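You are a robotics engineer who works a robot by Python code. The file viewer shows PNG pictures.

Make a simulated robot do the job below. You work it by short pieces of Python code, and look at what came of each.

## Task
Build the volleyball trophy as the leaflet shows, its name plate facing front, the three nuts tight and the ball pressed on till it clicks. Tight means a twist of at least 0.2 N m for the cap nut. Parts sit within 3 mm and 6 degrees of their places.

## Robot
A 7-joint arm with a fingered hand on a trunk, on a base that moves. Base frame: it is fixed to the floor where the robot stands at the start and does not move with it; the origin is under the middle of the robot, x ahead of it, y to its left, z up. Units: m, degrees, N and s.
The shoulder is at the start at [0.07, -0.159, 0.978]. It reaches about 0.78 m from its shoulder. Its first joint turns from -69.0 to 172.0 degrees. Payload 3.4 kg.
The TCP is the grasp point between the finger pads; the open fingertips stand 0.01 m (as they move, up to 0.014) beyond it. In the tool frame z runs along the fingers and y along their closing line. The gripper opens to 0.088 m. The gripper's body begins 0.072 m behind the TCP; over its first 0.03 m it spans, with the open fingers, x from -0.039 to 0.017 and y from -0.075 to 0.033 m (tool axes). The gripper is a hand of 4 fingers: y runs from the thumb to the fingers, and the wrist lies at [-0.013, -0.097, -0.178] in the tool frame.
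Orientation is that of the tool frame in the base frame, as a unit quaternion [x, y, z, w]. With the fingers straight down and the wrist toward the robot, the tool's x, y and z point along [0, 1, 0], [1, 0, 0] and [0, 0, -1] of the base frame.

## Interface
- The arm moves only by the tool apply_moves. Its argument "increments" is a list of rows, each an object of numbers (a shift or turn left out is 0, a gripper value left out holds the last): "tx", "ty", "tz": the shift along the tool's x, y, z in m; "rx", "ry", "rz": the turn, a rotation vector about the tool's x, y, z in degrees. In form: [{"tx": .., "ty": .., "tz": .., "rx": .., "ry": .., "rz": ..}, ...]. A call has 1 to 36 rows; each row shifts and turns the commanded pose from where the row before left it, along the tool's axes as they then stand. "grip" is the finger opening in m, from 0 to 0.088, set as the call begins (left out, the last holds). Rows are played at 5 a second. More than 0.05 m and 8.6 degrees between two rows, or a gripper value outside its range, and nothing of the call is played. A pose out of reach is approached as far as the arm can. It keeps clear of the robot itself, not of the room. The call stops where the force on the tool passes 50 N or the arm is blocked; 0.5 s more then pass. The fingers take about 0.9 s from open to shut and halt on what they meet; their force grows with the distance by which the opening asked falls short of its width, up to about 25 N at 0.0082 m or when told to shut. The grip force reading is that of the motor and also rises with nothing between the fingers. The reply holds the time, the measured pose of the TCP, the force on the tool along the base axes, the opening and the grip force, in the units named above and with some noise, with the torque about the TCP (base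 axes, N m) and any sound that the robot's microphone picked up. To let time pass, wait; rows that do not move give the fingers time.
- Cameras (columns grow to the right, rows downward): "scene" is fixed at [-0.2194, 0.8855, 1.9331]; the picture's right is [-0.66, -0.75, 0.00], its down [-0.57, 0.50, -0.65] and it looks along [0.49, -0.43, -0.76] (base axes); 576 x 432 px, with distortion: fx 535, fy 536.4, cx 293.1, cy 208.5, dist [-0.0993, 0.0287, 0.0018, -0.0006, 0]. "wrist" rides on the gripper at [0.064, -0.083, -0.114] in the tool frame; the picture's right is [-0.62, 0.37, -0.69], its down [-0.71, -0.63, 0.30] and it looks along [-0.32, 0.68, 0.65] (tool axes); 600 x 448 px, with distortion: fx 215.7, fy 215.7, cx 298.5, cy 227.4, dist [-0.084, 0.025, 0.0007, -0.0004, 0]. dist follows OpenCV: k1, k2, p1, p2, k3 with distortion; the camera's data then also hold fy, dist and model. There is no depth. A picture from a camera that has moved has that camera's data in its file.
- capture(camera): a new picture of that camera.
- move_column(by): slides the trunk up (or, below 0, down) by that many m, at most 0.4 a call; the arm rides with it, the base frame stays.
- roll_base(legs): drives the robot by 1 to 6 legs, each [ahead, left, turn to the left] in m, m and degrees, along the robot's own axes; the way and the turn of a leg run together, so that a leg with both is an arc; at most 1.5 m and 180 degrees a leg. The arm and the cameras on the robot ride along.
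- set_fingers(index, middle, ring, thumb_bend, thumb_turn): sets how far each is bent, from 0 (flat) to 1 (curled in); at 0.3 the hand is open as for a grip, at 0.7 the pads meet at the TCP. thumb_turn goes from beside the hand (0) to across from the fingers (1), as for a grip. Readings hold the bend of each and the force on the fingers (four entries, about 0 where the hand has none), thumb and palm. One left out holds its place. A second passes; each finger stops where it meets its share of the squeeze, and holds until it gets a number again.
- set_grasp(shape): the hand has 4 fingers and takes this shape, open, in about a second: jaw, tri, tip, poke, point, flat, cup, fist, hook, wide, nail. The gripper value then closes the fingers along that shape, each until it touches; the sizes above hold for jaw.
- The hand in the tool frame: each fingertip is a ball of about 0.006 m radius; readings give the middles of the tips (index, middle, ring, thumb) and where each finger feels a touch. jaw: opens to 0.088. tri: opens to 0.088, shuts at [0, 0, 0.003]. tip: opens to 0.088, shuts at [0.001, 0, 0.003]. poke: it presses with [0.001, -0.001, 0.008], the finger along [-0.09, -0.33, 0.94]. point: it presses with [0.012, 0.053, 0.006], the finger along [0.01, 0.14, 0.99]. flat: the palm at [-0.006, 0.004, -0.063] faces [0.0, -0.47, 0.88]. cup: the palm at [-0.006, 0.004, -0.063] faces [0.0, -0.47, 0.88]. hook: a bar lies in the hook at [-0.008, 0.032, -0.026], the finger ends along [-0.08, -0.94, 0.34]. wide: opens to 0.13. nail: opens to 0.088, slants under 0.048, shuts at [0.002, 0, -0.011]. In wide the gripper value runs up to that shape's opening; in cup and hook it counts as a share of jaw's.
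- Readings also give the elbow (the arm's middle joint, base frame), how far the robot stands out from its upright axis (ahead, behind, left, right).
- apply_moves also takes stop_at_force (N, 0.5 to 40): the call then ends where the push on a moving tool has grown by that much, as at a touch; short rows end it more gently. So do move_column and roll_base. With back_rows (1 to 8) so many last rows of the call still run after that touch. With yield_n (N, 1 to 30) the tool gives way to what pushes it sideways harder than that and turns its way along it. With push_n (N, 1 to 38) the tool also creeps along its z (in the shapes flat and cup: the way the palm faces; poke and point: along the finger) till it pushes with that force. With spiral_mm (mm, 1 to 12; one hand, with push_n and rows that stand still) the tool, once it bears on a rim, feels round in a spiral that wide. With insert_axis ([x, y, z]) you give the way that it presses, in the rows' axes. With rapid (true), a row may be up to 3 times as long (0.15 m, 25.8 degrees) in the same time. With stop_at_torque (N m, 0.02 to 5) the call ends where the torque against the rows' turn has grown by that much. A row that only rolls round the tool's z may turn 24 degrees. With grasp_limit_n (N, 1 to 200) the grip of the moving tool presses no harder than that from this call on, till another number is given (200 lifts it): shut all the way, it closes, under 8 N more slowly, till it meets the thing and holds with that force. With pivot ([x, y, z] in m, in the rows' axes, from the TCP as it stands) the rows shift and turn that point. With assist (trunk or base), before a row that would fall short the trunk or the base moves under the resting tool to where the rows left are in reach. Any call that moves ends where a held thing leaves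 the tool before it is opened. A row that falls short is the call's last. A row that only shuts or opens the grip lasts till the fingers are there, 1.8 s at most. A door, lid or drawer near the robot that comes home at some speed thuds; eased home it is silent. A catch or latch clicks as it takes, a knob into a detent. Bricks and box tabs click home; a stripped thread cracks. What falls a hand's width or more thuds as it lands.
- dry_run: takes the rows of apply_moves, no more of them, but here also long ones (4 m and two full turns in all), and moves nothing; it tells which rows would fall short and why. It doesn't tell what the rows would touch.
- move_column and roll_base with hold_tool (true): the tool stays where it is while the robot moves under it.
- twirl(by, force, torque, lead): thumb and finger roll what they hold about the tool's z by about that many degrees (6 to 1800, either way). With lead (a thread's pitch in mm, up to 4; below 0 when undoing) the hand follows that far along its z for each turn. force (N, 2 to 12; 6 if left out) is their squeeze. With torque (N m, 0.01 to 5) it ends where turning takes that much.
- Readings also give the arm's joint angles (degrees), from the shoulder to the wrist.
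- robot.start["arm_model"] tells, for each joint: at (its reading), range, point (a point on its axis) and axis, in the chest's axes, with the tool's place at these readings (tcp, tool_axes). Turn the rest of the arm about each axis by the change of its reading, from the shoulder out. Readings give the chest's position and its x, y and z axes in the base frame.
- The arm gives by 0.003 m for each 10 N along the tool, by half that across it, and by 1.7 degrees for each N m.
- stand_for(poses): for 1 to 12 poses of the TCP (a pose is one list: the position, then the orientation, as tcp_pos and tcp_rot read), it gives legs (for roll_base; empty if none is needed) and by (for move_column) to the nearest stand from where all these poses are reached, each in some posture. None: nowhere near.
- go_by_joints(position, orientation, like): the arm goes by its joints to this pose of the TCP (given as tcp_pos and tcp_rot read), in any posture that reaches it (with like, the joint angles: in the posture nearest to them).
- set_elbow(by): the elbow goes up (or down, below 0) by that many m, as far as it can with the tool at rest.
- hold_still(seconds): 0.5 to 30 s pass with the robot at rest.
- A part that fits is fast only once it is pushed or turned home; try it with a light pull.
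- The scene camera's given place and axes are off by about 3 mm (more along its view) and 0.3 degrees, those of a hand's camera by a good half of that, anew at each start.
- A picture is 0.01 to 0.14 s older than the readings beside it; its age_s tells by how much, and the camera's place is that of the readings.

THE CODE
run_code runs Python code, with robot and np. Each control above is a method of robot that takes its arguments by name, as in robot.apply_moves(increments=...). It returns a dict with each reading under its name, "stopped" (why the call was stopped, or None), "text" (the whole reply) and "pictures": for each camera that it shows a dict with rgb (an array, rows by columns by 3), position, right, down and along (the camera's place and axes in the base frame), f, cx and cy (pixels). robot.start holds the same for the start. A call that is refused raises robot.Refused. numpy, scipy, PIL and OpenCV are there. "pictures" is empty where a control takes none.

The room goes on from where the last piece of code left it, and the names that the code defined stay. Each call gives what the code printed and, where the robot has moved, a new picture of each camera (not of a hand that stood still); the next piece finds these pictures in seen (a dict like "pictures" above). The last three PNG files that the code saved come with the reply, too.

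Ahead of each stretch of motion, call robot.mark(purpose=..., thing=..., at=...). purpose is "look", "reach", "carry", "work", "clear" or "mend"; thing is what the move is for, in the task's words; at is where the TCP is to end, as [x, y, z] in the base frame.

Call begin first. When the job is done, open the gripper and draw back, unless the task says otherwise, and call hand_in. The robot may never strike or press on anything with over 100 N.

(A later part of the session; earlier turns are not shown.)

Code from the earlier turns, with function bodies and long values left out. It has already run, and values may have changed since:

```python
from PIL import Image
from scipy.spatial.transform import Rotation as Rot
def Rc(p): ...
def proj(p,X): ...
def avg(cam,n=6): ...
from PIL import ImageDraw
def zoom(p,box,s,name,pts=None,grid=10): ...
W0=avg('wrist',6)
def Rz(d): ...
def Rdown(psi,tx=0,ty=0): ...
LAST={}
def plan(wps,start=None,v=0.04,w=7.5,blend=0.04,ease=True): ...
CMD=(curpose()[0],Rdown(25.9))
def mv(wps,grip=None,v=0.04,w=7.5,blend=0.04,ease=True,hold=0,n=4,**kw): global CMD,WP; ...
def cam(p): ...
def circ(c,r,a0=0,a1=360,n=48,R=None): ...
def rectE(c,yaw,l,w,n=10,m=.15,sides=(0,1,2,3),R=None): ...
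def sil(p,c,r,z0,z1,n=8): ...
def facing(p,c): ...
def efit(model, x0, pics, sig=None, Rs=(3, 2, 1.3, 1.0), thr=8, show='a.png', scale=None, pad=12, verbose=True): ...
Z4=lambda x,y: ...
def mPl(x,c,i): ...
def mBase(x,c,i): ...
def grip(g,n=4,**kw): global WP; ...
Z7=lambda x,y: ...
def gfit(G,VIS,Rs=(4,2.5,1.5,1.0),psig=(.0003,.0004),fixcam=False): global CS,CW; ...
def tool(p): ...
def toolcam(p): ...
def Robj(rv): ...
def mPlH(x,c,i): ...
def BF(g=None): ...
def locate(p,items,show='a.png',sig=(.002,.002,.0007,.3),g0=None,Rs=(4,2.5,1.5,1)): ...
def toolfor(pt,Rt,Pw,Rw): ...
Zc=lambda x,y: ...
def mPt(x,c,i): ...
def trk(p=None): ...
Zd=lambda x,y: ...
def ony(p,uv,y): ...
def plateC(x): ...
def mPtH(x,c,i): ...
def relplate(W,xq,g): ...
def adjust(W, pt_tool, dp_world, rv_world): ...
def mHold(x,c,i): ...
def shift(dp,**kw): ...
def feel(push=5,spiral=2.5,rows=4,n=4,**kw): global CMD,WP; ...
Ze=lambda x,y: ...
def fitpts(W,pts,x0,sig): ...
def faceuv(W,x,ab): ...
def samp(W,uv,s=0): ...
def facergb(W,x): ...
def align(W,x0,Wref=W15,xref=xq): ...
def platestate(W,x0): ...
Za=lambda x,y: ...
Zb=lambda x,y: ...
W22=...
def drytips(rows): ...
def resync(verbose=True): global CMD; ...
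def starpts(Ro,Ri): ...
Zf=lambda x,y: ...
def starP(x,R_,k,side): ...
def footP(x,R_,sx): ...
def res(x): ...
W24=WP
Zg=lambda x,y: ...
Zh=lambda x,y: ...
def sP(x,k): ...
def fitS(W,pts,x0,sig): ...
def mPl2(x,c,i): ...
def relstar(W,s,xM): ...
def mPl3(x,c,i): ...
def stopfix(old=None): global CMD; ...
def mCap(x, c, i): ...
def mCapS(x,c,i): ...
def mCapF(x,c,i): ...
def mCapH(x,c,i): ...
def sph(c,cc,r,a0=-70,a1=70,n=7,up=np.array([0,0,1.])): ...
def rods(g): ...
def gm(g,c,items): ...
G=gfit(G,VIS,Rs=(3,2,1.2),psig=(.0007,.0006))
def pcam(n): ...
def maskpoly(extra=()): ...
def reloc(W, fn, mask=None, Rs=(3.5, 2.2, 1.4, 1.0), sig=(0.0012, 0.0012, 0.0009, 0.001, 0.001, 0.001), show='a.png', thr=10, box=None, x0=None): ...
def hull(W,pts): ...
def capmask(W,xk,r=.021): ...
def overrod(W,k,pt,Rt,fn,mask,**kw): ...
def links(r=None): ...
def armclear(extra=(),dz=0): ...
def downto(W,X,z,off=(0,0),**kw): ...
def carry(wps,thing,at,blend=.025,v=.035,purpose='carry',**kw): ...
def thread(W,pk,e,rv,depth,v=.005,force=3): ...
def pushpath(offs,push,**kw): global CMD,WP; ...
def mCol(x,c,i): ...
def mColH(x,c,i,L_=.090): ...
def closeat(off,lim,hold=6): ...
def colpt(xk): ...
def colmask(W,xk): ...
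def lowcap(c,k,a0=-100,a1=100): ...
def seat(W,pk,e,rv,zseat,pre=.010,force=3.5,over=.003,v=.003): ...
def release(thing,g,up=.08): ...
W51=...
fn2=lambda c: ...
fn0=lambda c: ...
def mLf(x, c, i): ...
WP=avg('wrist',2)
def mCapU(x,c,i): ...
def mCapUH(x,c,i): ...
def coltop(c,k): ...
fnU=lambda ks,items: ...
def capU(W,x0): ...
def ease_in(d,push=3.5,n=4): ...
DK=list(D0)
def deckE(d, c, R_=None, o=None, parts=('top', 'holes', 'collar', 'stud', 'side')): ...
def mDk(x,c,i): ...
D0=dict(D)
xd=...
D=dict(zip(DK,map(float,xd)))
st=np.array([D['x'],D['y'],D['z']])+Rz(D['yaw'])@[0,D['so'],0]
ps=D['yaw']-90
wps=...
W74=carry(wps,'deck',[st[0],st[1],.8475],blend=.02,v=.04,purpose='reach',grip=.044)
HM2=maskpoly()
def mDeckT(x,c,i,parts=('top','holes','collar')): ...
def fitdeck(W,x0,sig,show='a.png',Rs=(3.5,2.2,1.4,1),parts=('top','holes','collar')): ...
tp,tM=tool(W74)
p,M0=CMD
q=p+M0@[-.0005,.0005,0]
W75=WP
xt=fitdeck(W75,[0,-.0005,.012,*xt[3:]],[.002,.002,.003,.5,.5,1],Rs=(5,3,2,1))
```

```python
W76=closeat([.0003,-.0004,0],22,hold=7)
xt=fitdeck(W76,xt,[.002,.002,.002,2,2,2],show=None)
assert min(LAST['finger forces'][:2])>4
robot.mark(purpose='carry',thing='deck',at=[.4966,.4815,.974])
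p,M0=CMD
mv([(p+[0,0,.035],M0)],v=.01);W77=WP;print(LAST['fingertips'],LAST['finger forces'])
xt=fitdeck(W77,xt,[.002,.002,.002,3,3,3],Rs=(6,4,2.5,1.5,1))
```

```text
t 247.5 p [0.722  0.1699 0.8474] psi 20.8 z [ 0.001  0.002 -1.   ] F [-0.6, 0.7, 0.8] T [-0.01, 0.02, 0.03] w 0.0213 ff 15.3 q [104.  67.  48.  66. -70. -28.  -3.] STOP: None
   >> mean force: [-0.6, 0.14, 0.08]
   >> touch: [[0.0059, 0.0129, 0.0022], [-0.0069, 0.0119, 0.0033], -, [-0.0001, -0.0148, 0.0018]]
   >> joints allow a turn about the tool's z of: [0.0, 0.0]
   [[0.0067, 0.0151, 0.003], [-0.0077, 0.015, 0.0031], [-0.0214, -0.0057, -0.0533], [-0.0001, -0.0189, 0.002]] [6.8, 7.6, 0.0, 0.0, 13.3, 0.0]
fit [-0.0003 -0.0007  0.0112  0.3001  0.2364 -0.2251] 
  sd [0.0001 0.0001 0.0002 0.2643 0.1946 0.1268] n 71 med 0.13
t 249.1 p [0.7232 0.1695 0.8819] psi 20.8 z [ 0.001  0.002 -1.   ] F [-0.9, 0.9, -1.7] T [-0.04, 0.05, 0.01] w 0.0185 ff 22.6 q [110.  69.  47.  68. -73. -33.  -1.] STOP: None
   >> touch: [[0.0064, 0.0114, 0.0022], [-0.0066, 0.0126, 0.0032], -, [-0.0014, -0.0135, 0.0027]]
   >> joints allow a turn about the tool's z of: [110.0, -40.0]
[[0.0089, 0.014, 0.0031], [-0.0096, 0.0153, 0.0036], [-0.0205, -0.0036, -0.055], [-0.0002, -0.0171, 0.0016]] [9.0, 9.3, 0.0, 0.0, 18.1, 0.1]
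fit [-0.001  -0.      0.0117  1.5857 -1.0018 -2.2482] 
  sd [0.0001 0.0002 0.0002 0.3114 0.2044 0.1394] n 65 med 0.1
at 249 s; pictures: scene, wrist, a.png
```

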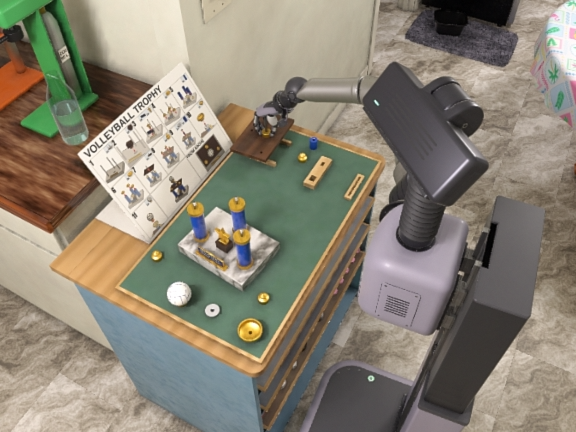

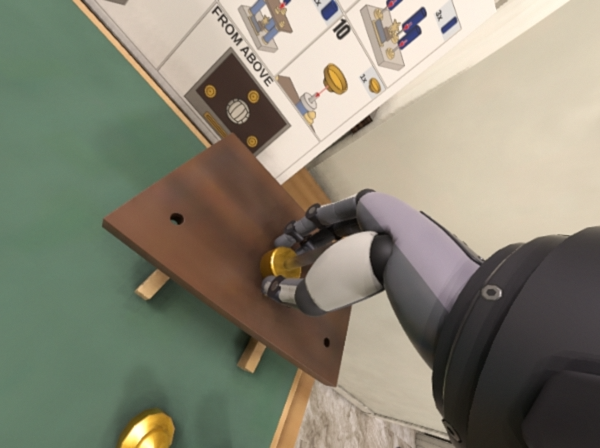

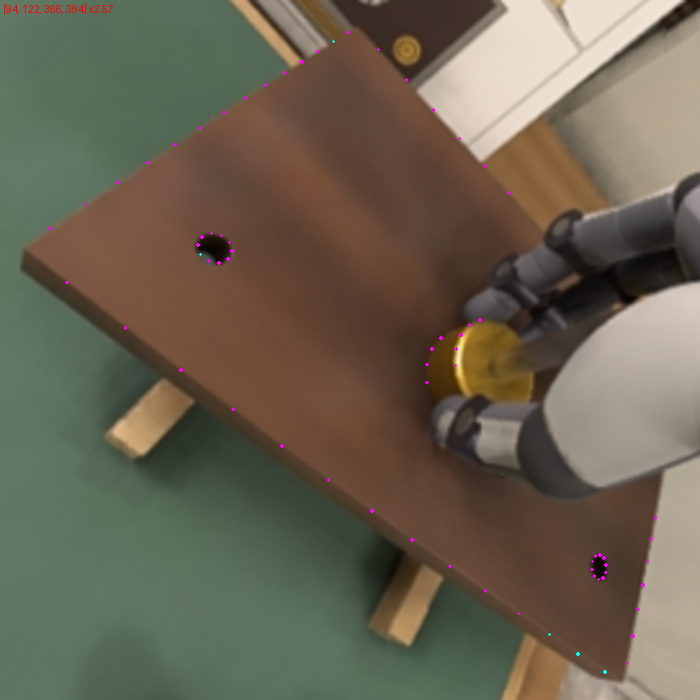

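```python
o,M=BF();stB=o+M@[0,.021-(D['hv']-D['so']),0];print(stB)
pT,MT=toolfor(xt[:3],Robj(xt[3:6]),[stB[0],stB[1],.998],M)
p,M0=CMD
wps=[(p+[-.005,0,.08],M0),([.63,.29,1.035],Rdown(-20)),(pT+[.02,-.03,.03],Rz(10)@MT),(pT+[0,0,.022],MT),(pT,MT)]
W78=carry(wps,'deck',[pT[0],pT[1],.974],blend=.02,v=.025,w=5.5);armclear()
xt=fitdeck(W78,xt,[.002,.002,.002,3,3,3],Rs=(6,4,2.5,1.5,1))
def deckmask(W,x):
    R_=Robj(x[3:6]);o_=x[:3]-R_@[0,D['so'],0];return maskpoly([hull(W,np.vstack([rectE(o_-R_[:,2]*dz,0,D['L'],D['W'],12,0,R=R_) for dz in (0,.011)]))])
def reldeck(W,x,show='b.png',fn=None):
    tp,tM,c=reloc(W,fn or (lambda c:np.vstack([gm(G,c,['base13'])]+[lowcap(c,k,-80,80)[:28] for k in (0,1)]+[sil(c,rods(G)[k],.017,.86,.93,8) for k in (0,1)])),deckmask(W,x),show=show)
    R_=tM@Robj(x[3:6]);o_=tp+tM@x[:3]-R_@[0,D['so'],0];o,M=BF()
    H=np.array([o_+R_@[u,v,-.010]-(rods(G)[k]+[0,0,G['tipz']]) for k,(u,v) in enumerate([(.072,D['hv']),(-.072,D['hv']),(0,D['hv']-.0697)])])
    rv=np.degrees(Rot.from_matrix(R_@M.T).as_rotvec());print('holes rel tips (world)\n',H,'turn',rv);return H,rv
H,rv=reldeck(W78,xt)
```

```text
[0.4963 0.4815 0.842 ]
t 254.4 p [0.4975 0.4832 1.0102] psi -78.4 z [ 0.018 -0.02  -1.   ] F [0.1, -0.1, -1.9] T [0.05, 0.0, -0.01] w 0.0184 ff 21.9 q [132.   2.  37.  80. -53. -95. 150.] STOP: None
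   >> touch: [[0.0076, 0.0107, 0.0029], [-0.0073, 0.0116, 0.0027], -, [0.0001, -0.0141, 0.0027]]
   >> joints allow a turn about the tool's z of: [60.0, -310.0]
  tracking err [ 0.0003 -0.0004 -0.0002] [0.1383 0.2715 0.1246]
   [[0.0089, 0.014, 0.0031], [-0.0096, 0.0153, 0.0036], [-0.0205, -0.0036, -0.055], [0.0012, -0.0168, 0.0023]] [12.1, 10.2, 0.0, 0.0, 19.8, 0.0]
  elbow [0.3431 0.3318 1.2995] wrist [0.4603 0.5762 1.1865] axis to tips [0.241 0.233 0.258]
fit [-0.0009 -0.0001  0.0118  2.1948 -0.5623 -0.6347] 
  sd [0.0001 0.0002 0.0002 0.2919 0.2261 0.1463] n 62 med 0.12
  reloc [-0.0006 -0.      0.001  -0.0002  0.0007  0.0007] sd [0.0003 0.0003 0.0004] n 63 / 116 med 0.18
holes rel tips (world)
 [[ 0.0006 -0.0019  0.0131]
 [-0.0002  0.0017  0.0127]
 [-0.0015 -0.0005  0.0119]] turn [ 0.8341 -0.0015 -1.4415]
at 254 s; pictures: scene, wrist, a.png, b.png
```

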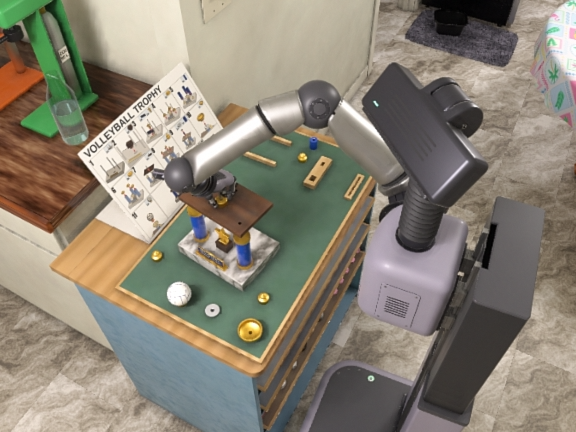

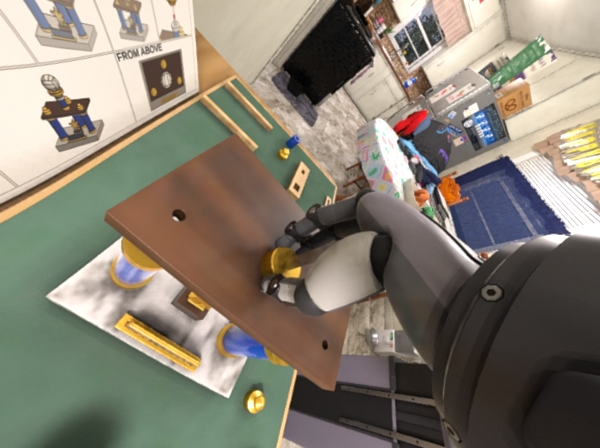

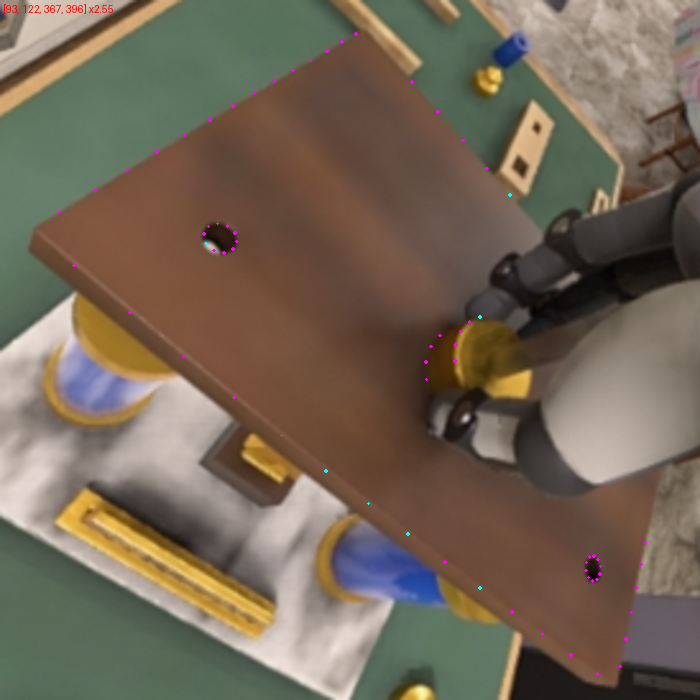

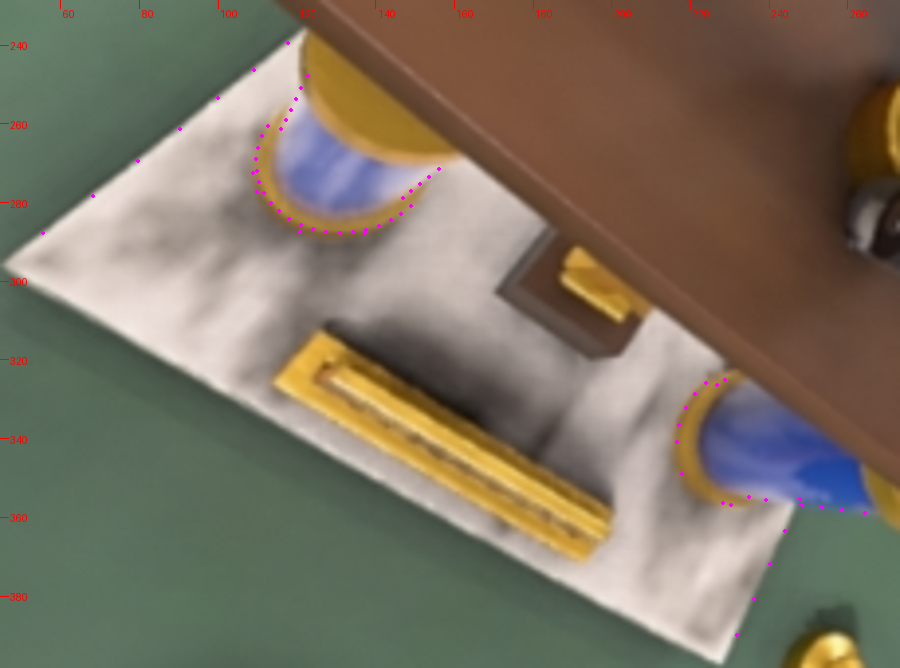

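```python
def upcap(c,k):
    X=rods(G)[k];f=facing(c,X);return np.vstack([circ(X+[0,0,.110],.020,f-100,f+100,n=20)])
fnD=lambda c:np.vstack([gm(G,c,['base013'])]+[lowcap(c,k,-80,80)[:20] for k in (0,1)]+[upcap(c,k) for k in (0,1)]+[sil(c,rods(G)[1],.017,.86,.93,8)])
H,rv=reldeck(W78,xt,show=None,fn=fnD)
def deckpt(x): 
    R_=Robj(x[3:6]);return x[:3]+R_@[0,D['hv']-D['so']-.0697/3,-.010]
e=H.mean(0)
p1,M1=adjust(W78,deckpt(xt),np.array([-e[0],-e[1],.003-e[2]]),-rv)
mv([(p1,M1)],v=.003,w=.5);W79=WP
xt=fitdeck(W79,xt,[.002,.002,.002,3,3,3],Rs=(3,2,1.5,1));H,rv=reldeck(W79,xt,fn=fnD)
zoom(W79,(160,200,195,235),16,'c.png')
```

```text
reloc [-0.0006 -0.0003  0.0012  0.0008  0.0005  0.0002] sd [0.0003 0.0002 0.0004] n 64 / 138 med 0.19
holes rel tips (world)
 [[ 0.0006 -0.002   0.0133]
 [-0.0002  0.0016  0.0128]
 [-0.0016 -0.0006  0.012 ]] turn [ 0.8921 -0.0111 -1.4703]
t 256.1 p [0.4992 0.4839 1.001 ] psi -77.0 z [ 0.02  -0.034 -0.999] F [0.6, -0.7, -2.3] T [0.05, -0.01, -0.03] w 0.0183 ff 22.1 q [131.   1.  37.  81. -54. -94. 150.] STOP: None
   >> touch: [[0.0056, 0.0121, 0.0032], [-0.0061, 0.0135, 0.0035], -, [0.0002, -0.0142, 0.001]]
   >> joints allow a turn about the tool's z of: [60.0, -310.0]
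fit [-0.0012 -0.0005  0.0118  2.2293 -0.4011 -1.4559] 
  sd [0.0001 0.0002 0.0002 0.2931 0.2288 0.1369] n 63 med 0.14
  reloc [-0.0001 -0.0006 -0.0005  0.0001  0.0002  0.0002] sd [0.0003 0.0003 0.0003] n 66 / 138 med 0.15
holes rel tips (world)
 [[-0.0004  0.0012  0.0038]
 [ 0.0001 -0.0007  0.0032]
 [ 0.0008  0.0005  0.0034]] turn [ 0.077  -0.2226  0.7884]
at 256 s; pictures: scene, wrist, a.png, b.png, c.png
```

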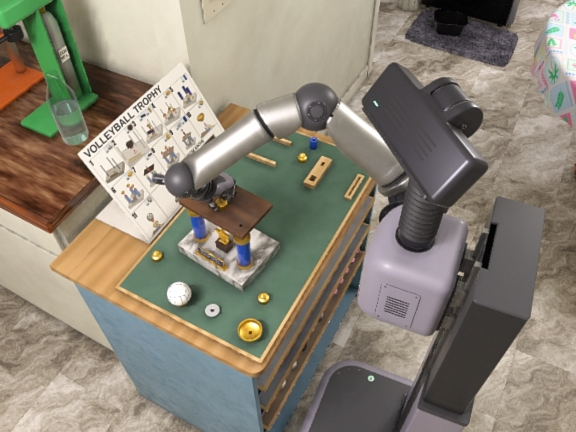

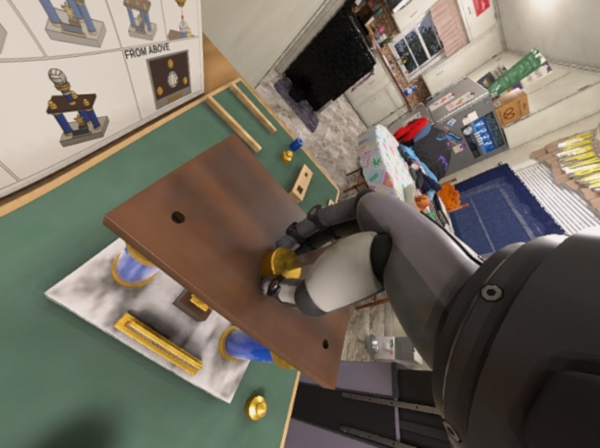

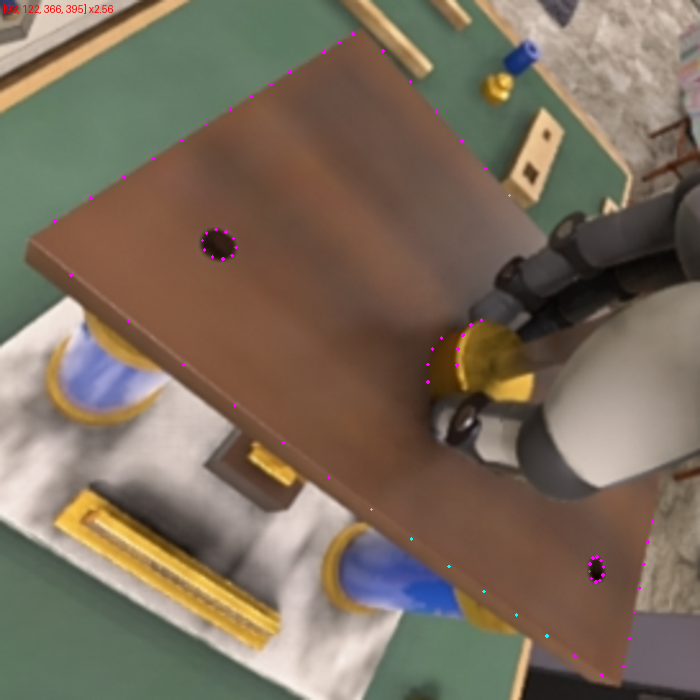

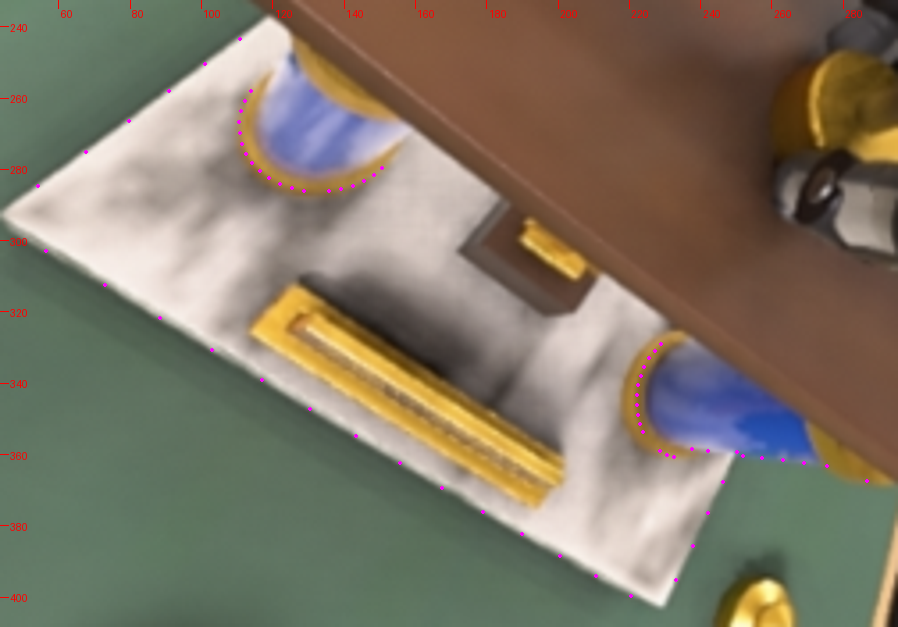

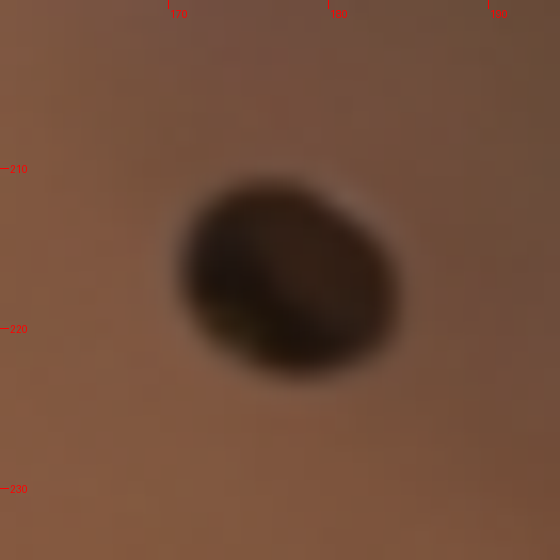

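```python
W80=avg('wrist',8);print(CMD[0],tool(W80)[0])
xt2=fitdeck(W80,xt,[.001,.001,.001,1,1,1.5]);H,rv=reldeck(W80,xt2,fn=fnD)
Image.fromarray(W80['rgb']).resize((1200,896),Image.BICUBIC).save('c.png')
```

```text
[0.4974 0.4826 1.    ] [0.4976 0.4826 1.0019]
fit [-0.0012 -0.0005  0.0118  2.2682 -0.3938 -1.483 ] 
  sd [0.0001 0.0002 0.0002 0.2886 0.2172 0.1301] n 65 med 0.14
  reloc [-0.0001 -0.0005 -0.0004  0.      0.0002  0.0002] sd [0.0003 0.0003 0.0003] n 65 / 138 med 0.15
holes rel tips (world)
 [[-0.0004  0.0013  0.0038]
 [ 0.0001 -0.0007  0.0032]
 [ 0.0008  0.0006  0.0035]] turn [ 0.1129 -0.2201  0.8163]
at 256 s; pictures: a.png, b.png, c.png
```

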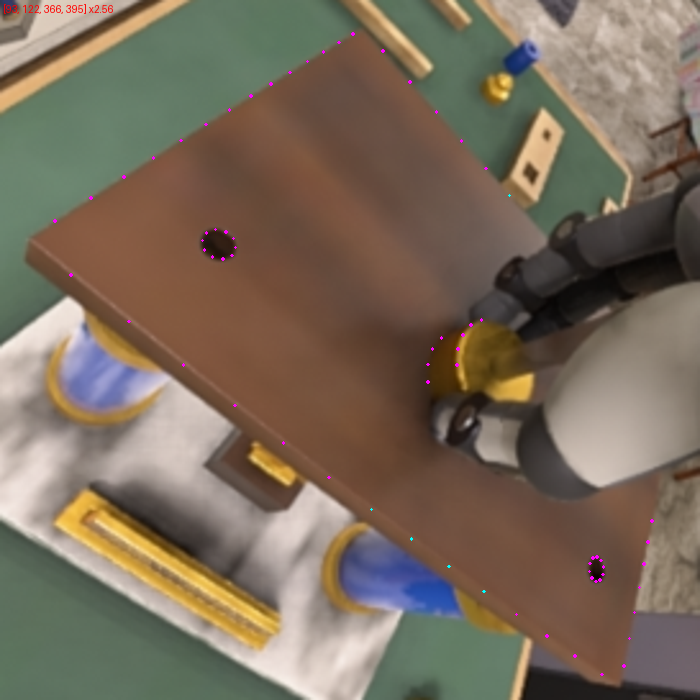

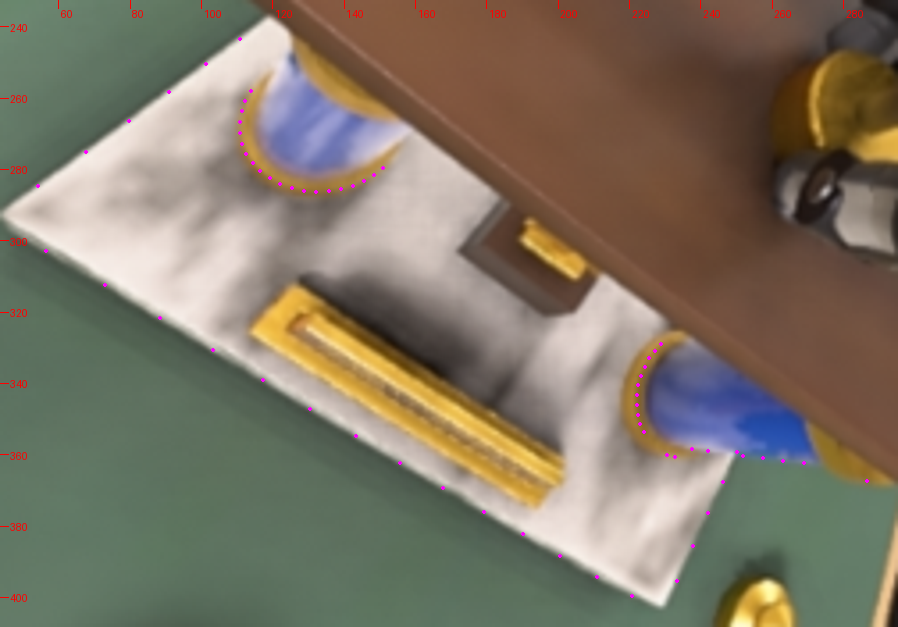

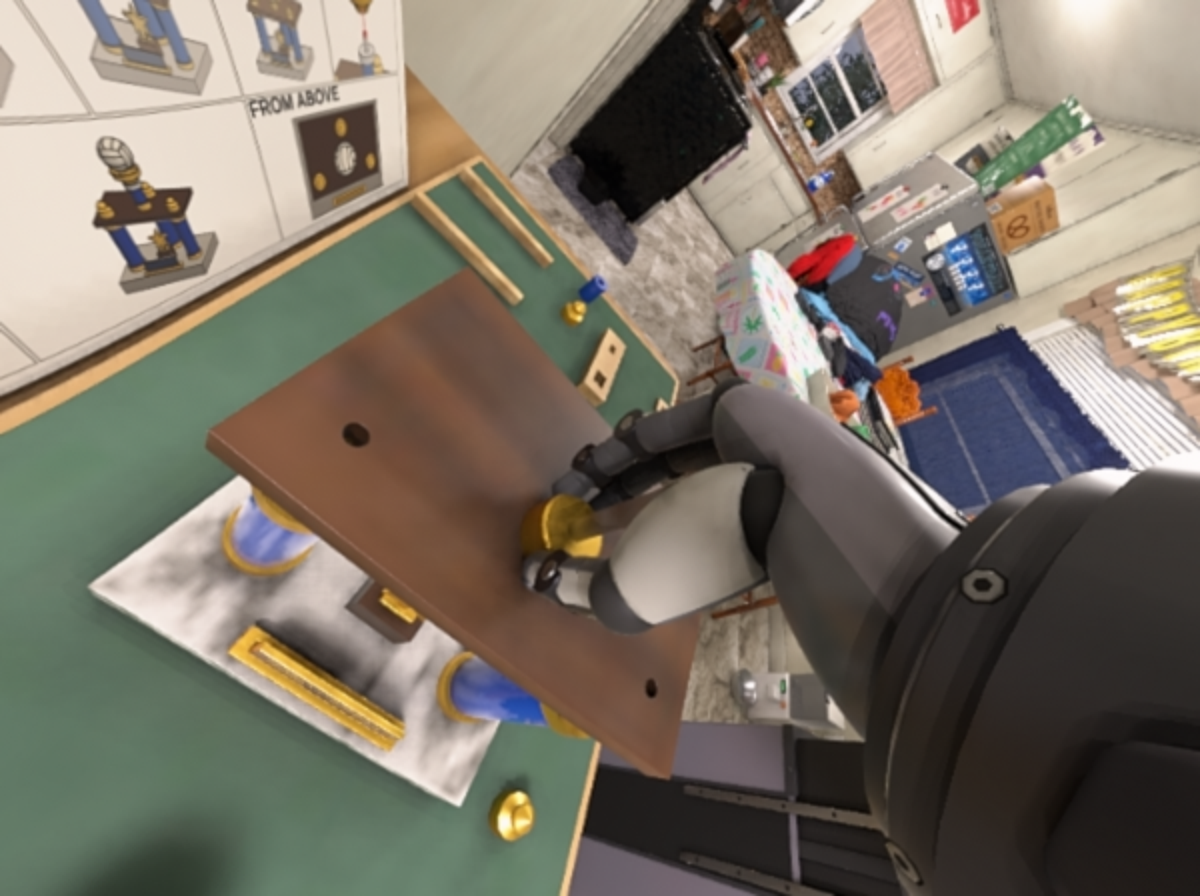

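```python
xt=xt2
p1,M1=adjust(W80,deckpt(xt),np.array([-.0002,-.0004,-.0015]),np.array([0,0.1,-.75]))
z0=tool(W80)[0][2]
mv([(p1,M1),(p1+[0,0,-.029],M1)],v=.0025,blend=.001,ease=False,stop_at_force=3.5);stopfix(M1)
W81=avg('wrist',6);print('down',z0-tool(W81)[0][2],LAST['finger forces'])
xt2=fitdeck(W81,xt,[.001,.001,.001,1,1,1.5]);H,rv=reldeck(W81,xt2,fn=fnD)
Image.fromarray(W81['rgb']).resize((1200,896),Image.BICUBIC).save('c.png')
```

```text
t 258.2 p [0.4972 0.4823 0.9881] psi -77.5 z [ 0.018 -0.036 -0.999] F [-0.5, -0.6, -1.6] T [0.04, 0.0, 0.0] w 0.019 ff 22.0 q [130.   0.  36.  81. -53. -93. 151.] STOP: stopped in row 8: the force on the tool changed by as much as was asked; the commanded pose now lies on the row's line, as far along as the tool got
   >> touch: [[0.0063, 0.0116, 0.0031], [-0.006, 0.0129, 0.0024], -, [-0.0007, -0.0141, 0.0024]]
   >> joints allow a turn about the tool's z of: [60.0, -310.0]
   >> stopped in row 8: the force on the tool changed by as much as was asked; the commanded pose now lies on the row's line, as far along as the tool got
  resync [ 0.0007 -0.0003 -0.0003] [-0.1658 -0.0089  0.15  ] res 0.001
down 0.015329972511141099 [14.2, 13.8, 0.0, 0.0, 19.8, 0.1]
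fit [-0.0011 -0.0006  0.0117  2.2591  0.6492 -1.4371] 
  sd [0.0001 0.0002 0.0002 0.2813 0.1986 0.1403] n 63 med 0.12
  reloc [ 0.0015 -0.0011  0.0008 -0.0003  0.0001  0.0007] sd [0.0003 0.0003 0.0003] n 63 / 138 med 0.15
holes rel tips (world)
 [[ 0.0001  0.0007 -0.009 ]
 [ 0.0003  0.0002 -0.0119]
 [ 0.0005  0.0005 -0.0107]] turn [ 0.4682 -1.077   0.2145]
at 258 s; pictures: scene, wrist, a.png, b.png, c.png
```

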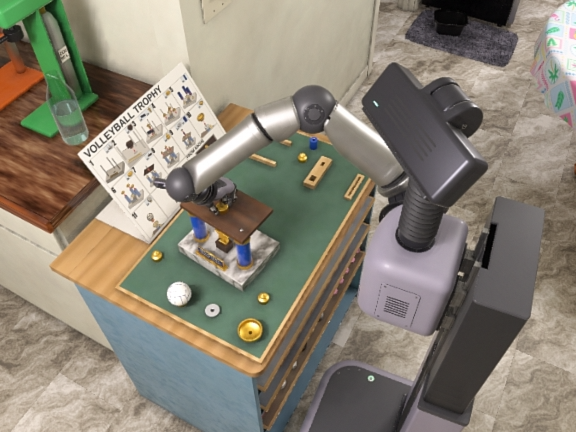

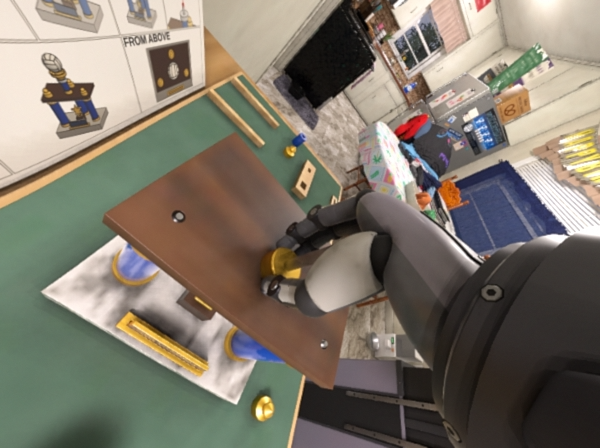

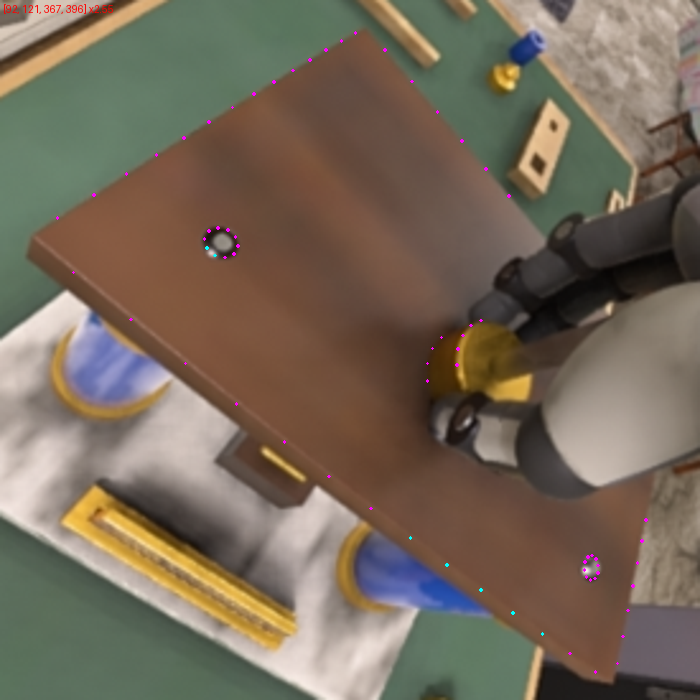

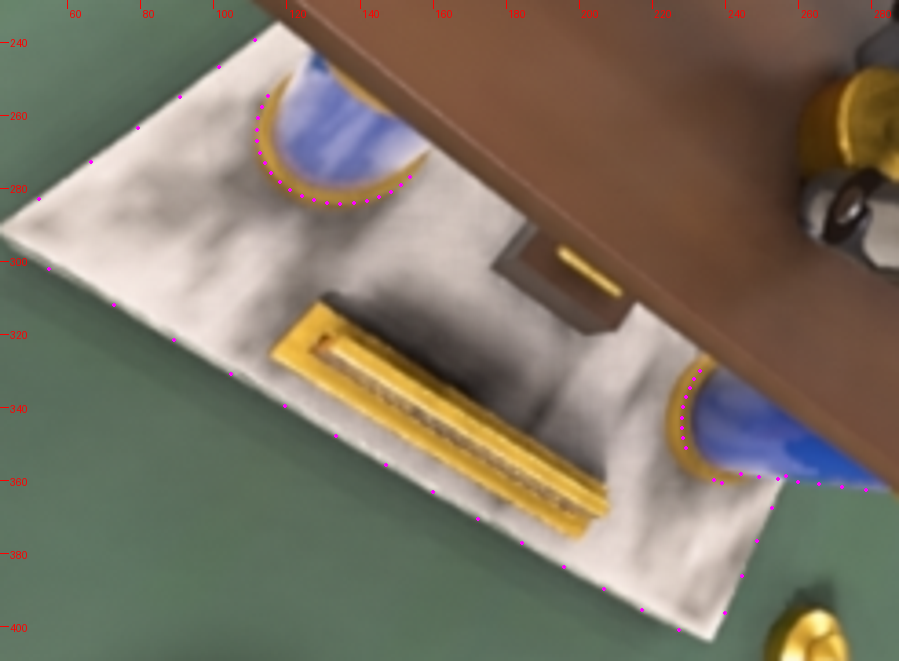

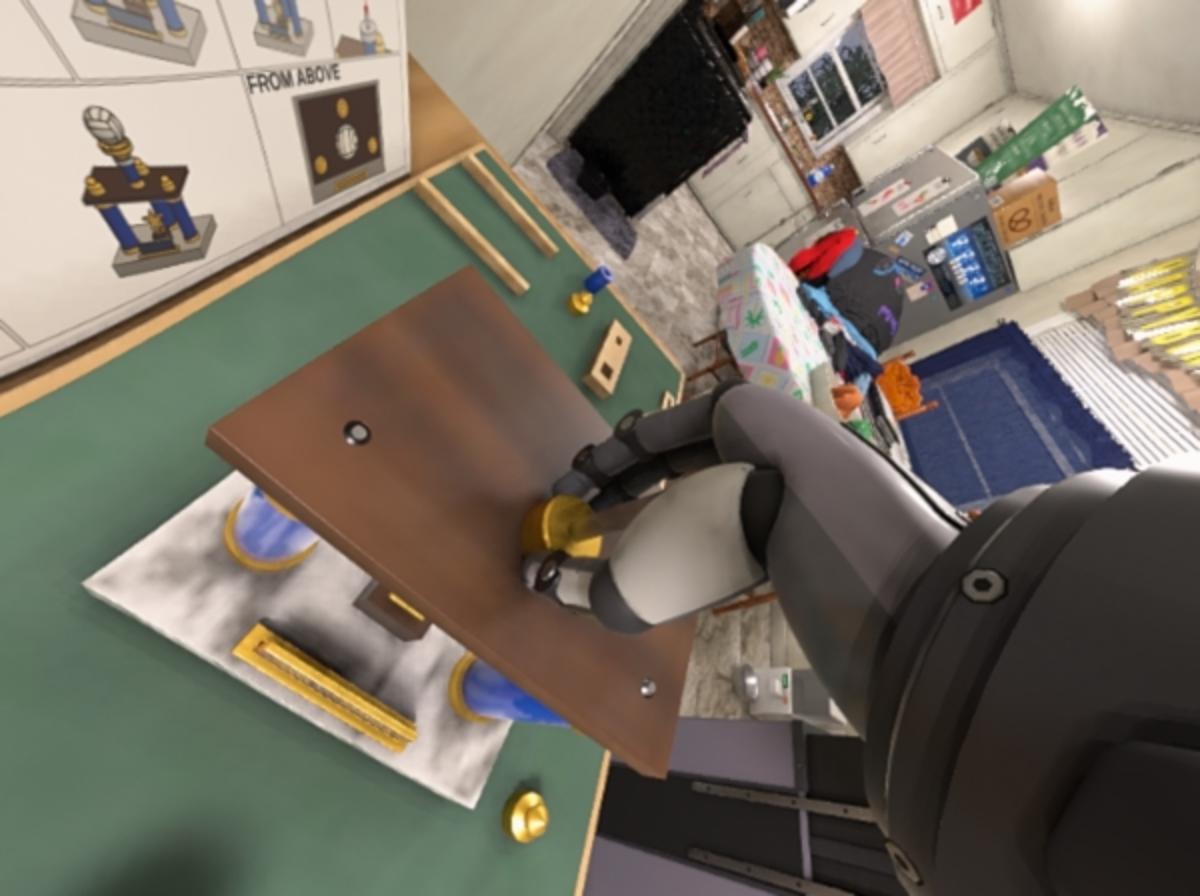

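```python
xt=xt2
p1,M1=adjust(W81,deckpt(xt),np.array([-.0003,-.0005,-.0003]),np.array([-.3,0.5,-.2]))
z0=tool(W81)[0][2]
mv([(p1,M1),(p1+[0,0,-.016],M1)],v=.002,blend=.001,ease=False,stop_at_force=4.5);stopfix(M1)
W82=avg('wrist',6);print('down',z0-tool(W82)[0][2],LAST['finger forces'])
xt2=fitdeck(W82,xt,[.001,.001,.001,1,1,1.5]);H,rv=reldeck(W82,xt2,fn=fnD)
Image.fromarray(W82['rgb']).resize((1200,896),Image.BICUBIC).save('c.png')
```

```text
t 260.8 p [0.4977 0.4817 0.9758] psi -78.1 z [ 0.011 -0.043 -0.999] F [0.0, 0.5, -0.3] T [0.02, -0.01, -0.02] w 0.019 ff 21.6 q [128.  -0.  35.  80. -53. -92. 151.] STOP: stopped in row 9: the force on the tool changed by as much as was asked; the commanded pose now lies on the row's line, as far along as the tool got
   >> touch: [[0.0059, 0.0119, 0.0024], [-0.0051, 0.0135, 0.0025], -, [0.0004, -0.0142, 0.002]]
   >> joints allow a turn about the tool's z of: [60.0, -320.0]
   >> stopped in row 9: the force on the tool changed by as much as was asked; the commanded pose now lies on the row's line, as far along as the tool got
  resync [ 0.0001 -0.0001 -0.0004] [-0.2064  0.044   0.0624] res 0.0011
down 0.011517804710564739 [14.2, 13.3, 0.1, 0.0, 20.4, 0.1]
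fit [-0.0012 -0.0005  0.0118  2.3785  0.0283 -1.7884] 
  sd [0.0001 0.0002 0.0002 0.2974 0.2368 0.1375] n 62 med 0.15
  reloc [-0.001  -0.      0.0008 -0.0002  0.0005  0.    ] sd [0.0003 0.0002 0.0003] n 57 / 138 med 0.16
holes rel tips (world)
 [[ 0.0004  0.0002 -0.0219]
 [ 0.0004 -0.0001 -0.0221]
 [ 0.0005  0.0001 -0.022 ]] turn [ 0.0235 -0.0838  0.1016]
at 261 s; pictures: scene, wrist, a.png, b.png, c.png
```

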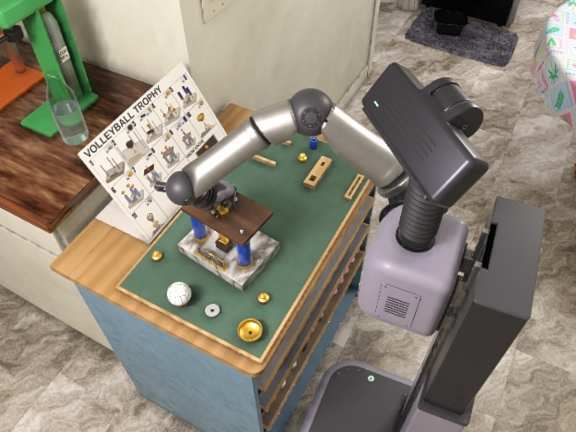

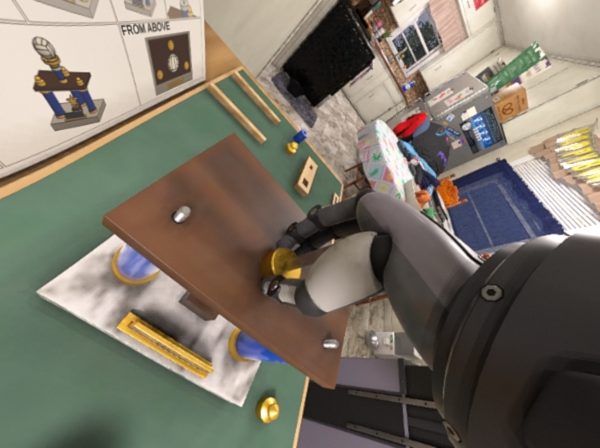

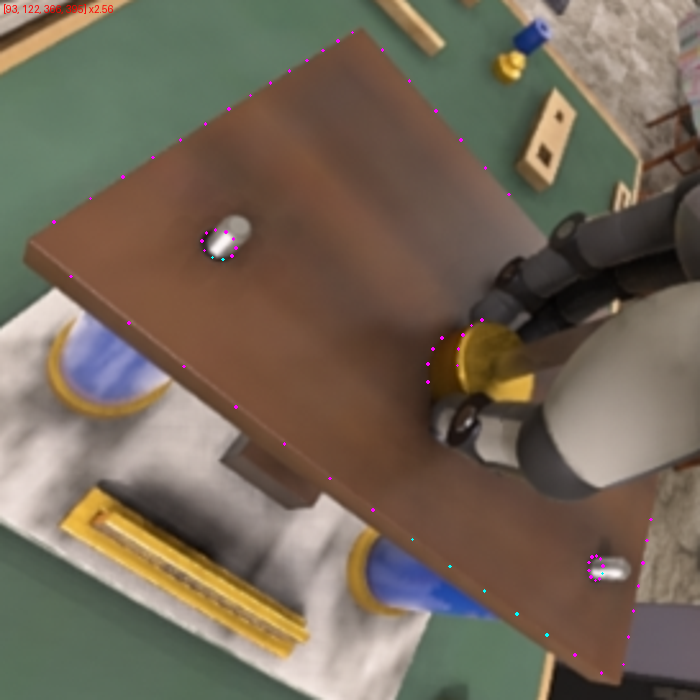

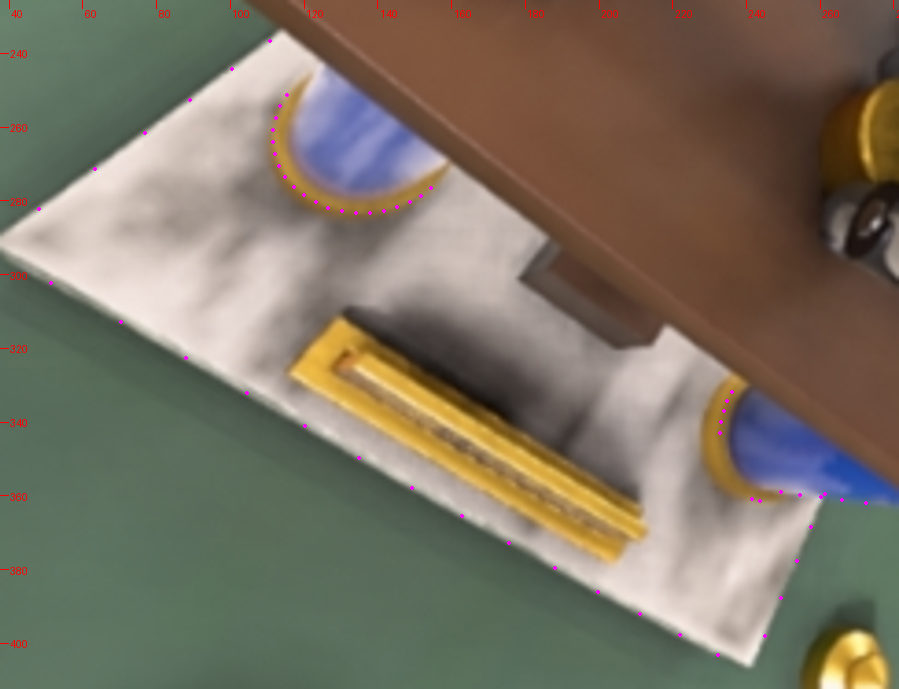

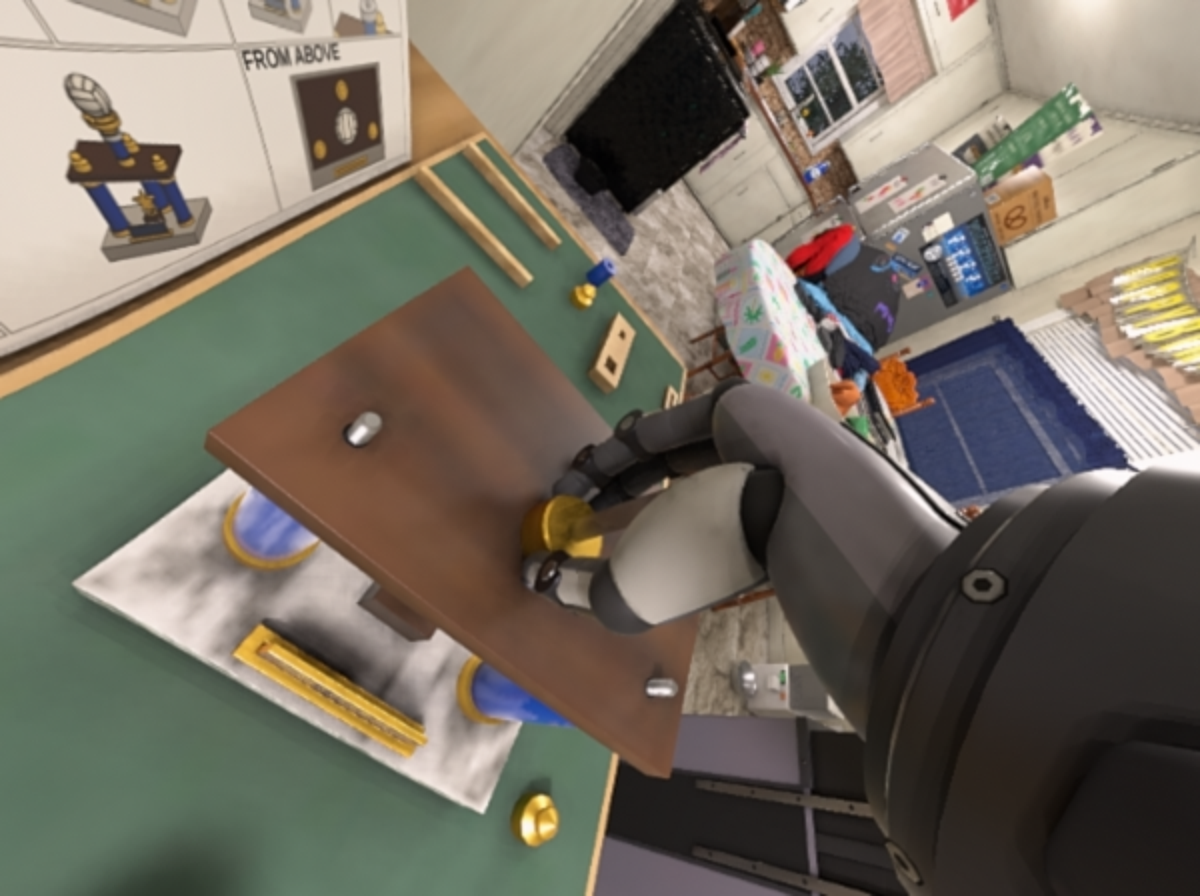

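```python
def crops(X,names,half=.03,size=300,name='a.png',cols=4):
    ims=[]
    for n in names:
        p=globals()[n] if isinstance(n,str) else n;c=cam(p);uv=proj(c,np.array(X));d=np.linalg.norm(np.array(X)-c['position'])
        e=proj(c,np.array(X)+half*c['right']);e2=proj(c,np.array(X)+half*c['down']);h=max(8,int(max(np.linalg.norm(e-uv),np.linalg.norm(e2-uv))))
        b=[int(uv[0])-h,int(uv[1])-h,int(uv[0])+h,int(uv[1])+h]
        im=Image.fromarray(p['rgb']).crop(b).resize((size,size),Image.BICUBIC);dr=ImageDraw.Draw(im)
        el=np.degrees(np.arcsin((c['position'][2]-X[2])/d))
        dr.text((3,3),'%s d%.2f el%.0f %s'%(n if isinstance(n,str) else '',d,el,b[:2]),fill=(255,0,0));ims.append(np.array(im))
    while len(ims)%cols: ims.append(ims[0]*0)
    Image.fromarray(np.vstack([np.hstack(ims[i:i+cols]) for i in range(0,len(ims),cols)])).save(name)
def views(X,k=8,maxd=.4):
    out=[]
    for n,p in list(globals().items()):
        if isinstance(p,dict) and 'rgb' in p and n[0]=='W' and n[1:].isdigit():
            c=cam(p);v=np.array(X)-c['position'];d=np.linalg.norm(v)
            if v@c['along']<.5*d: continue
            uv=proj(c,np.array(X))
            if 12<uv[0]<588 and 12<uv[1]<436 and HM2[int(uv[1]),int(uv[0])]==0 and d<maxd: out.append((round(d,3),n))
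    return sorted(out)[:k]
N1=np.array([.598,.632,.82]);N2=np.array([.324,.505,.82]);N3=np.array([.619,.118,.82])
for X,nm in [(N1,'a.png'),(N2,'b.png'),(N3,'c.png')]:
    vs=views(X,12);print(vs);crops(X,[n for d,n in vs],name=nm)
```

```text
[(np.float64(0.203), 'W60'), (np.float64(0.209), 'W14'), (np.float64(0.231), 'W59'), (np.float64(0.262), 'W38'), (np.float64(0.262), 'W39'), (np.float64(0.273), 'W58'), (np.float64(0.288), 'W57'), (np.float64(0.311), 'W62'), (np.float64(0.318), 'W54'), (np.float64(0.319), 'W33'), (np.float64(0.319), 'W34'), (np.float64(0.33), 'W37')]
[(np.float64(0.194), 'W48'), (np.float64(0.197), 'W47'), (np.float64(0.223), 'W43'), (np.float64(0.223), 'W44'), (np.float64(0.237), 'W50'), (np.float64(0.246), 'W73'), (np.float64(0.254), 'W49'), (np.float64(0.266), 'W46'), (np.float64(0.274), 'W72'), (np.float64(0.275), 'W10'), (np.float64(0.275), 'W45'), (np.float64(0.276), 'W9')]
[(np.float64(0.228), 'W41'), (np.float64(0.251), 'W40'), (np.float64(0.253), 'W22'), (np.float64(0.266), 'W70'), (np.float64(0.274), 'W63'), (np.float64(0.287), 'W69'), (np.float64(0.309), 'W12'), (np.float64(0.311), 'W13'), (np.float64(0.378), 'W0')]
at 261 s; pictures: a.png, b.png, c.png
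```

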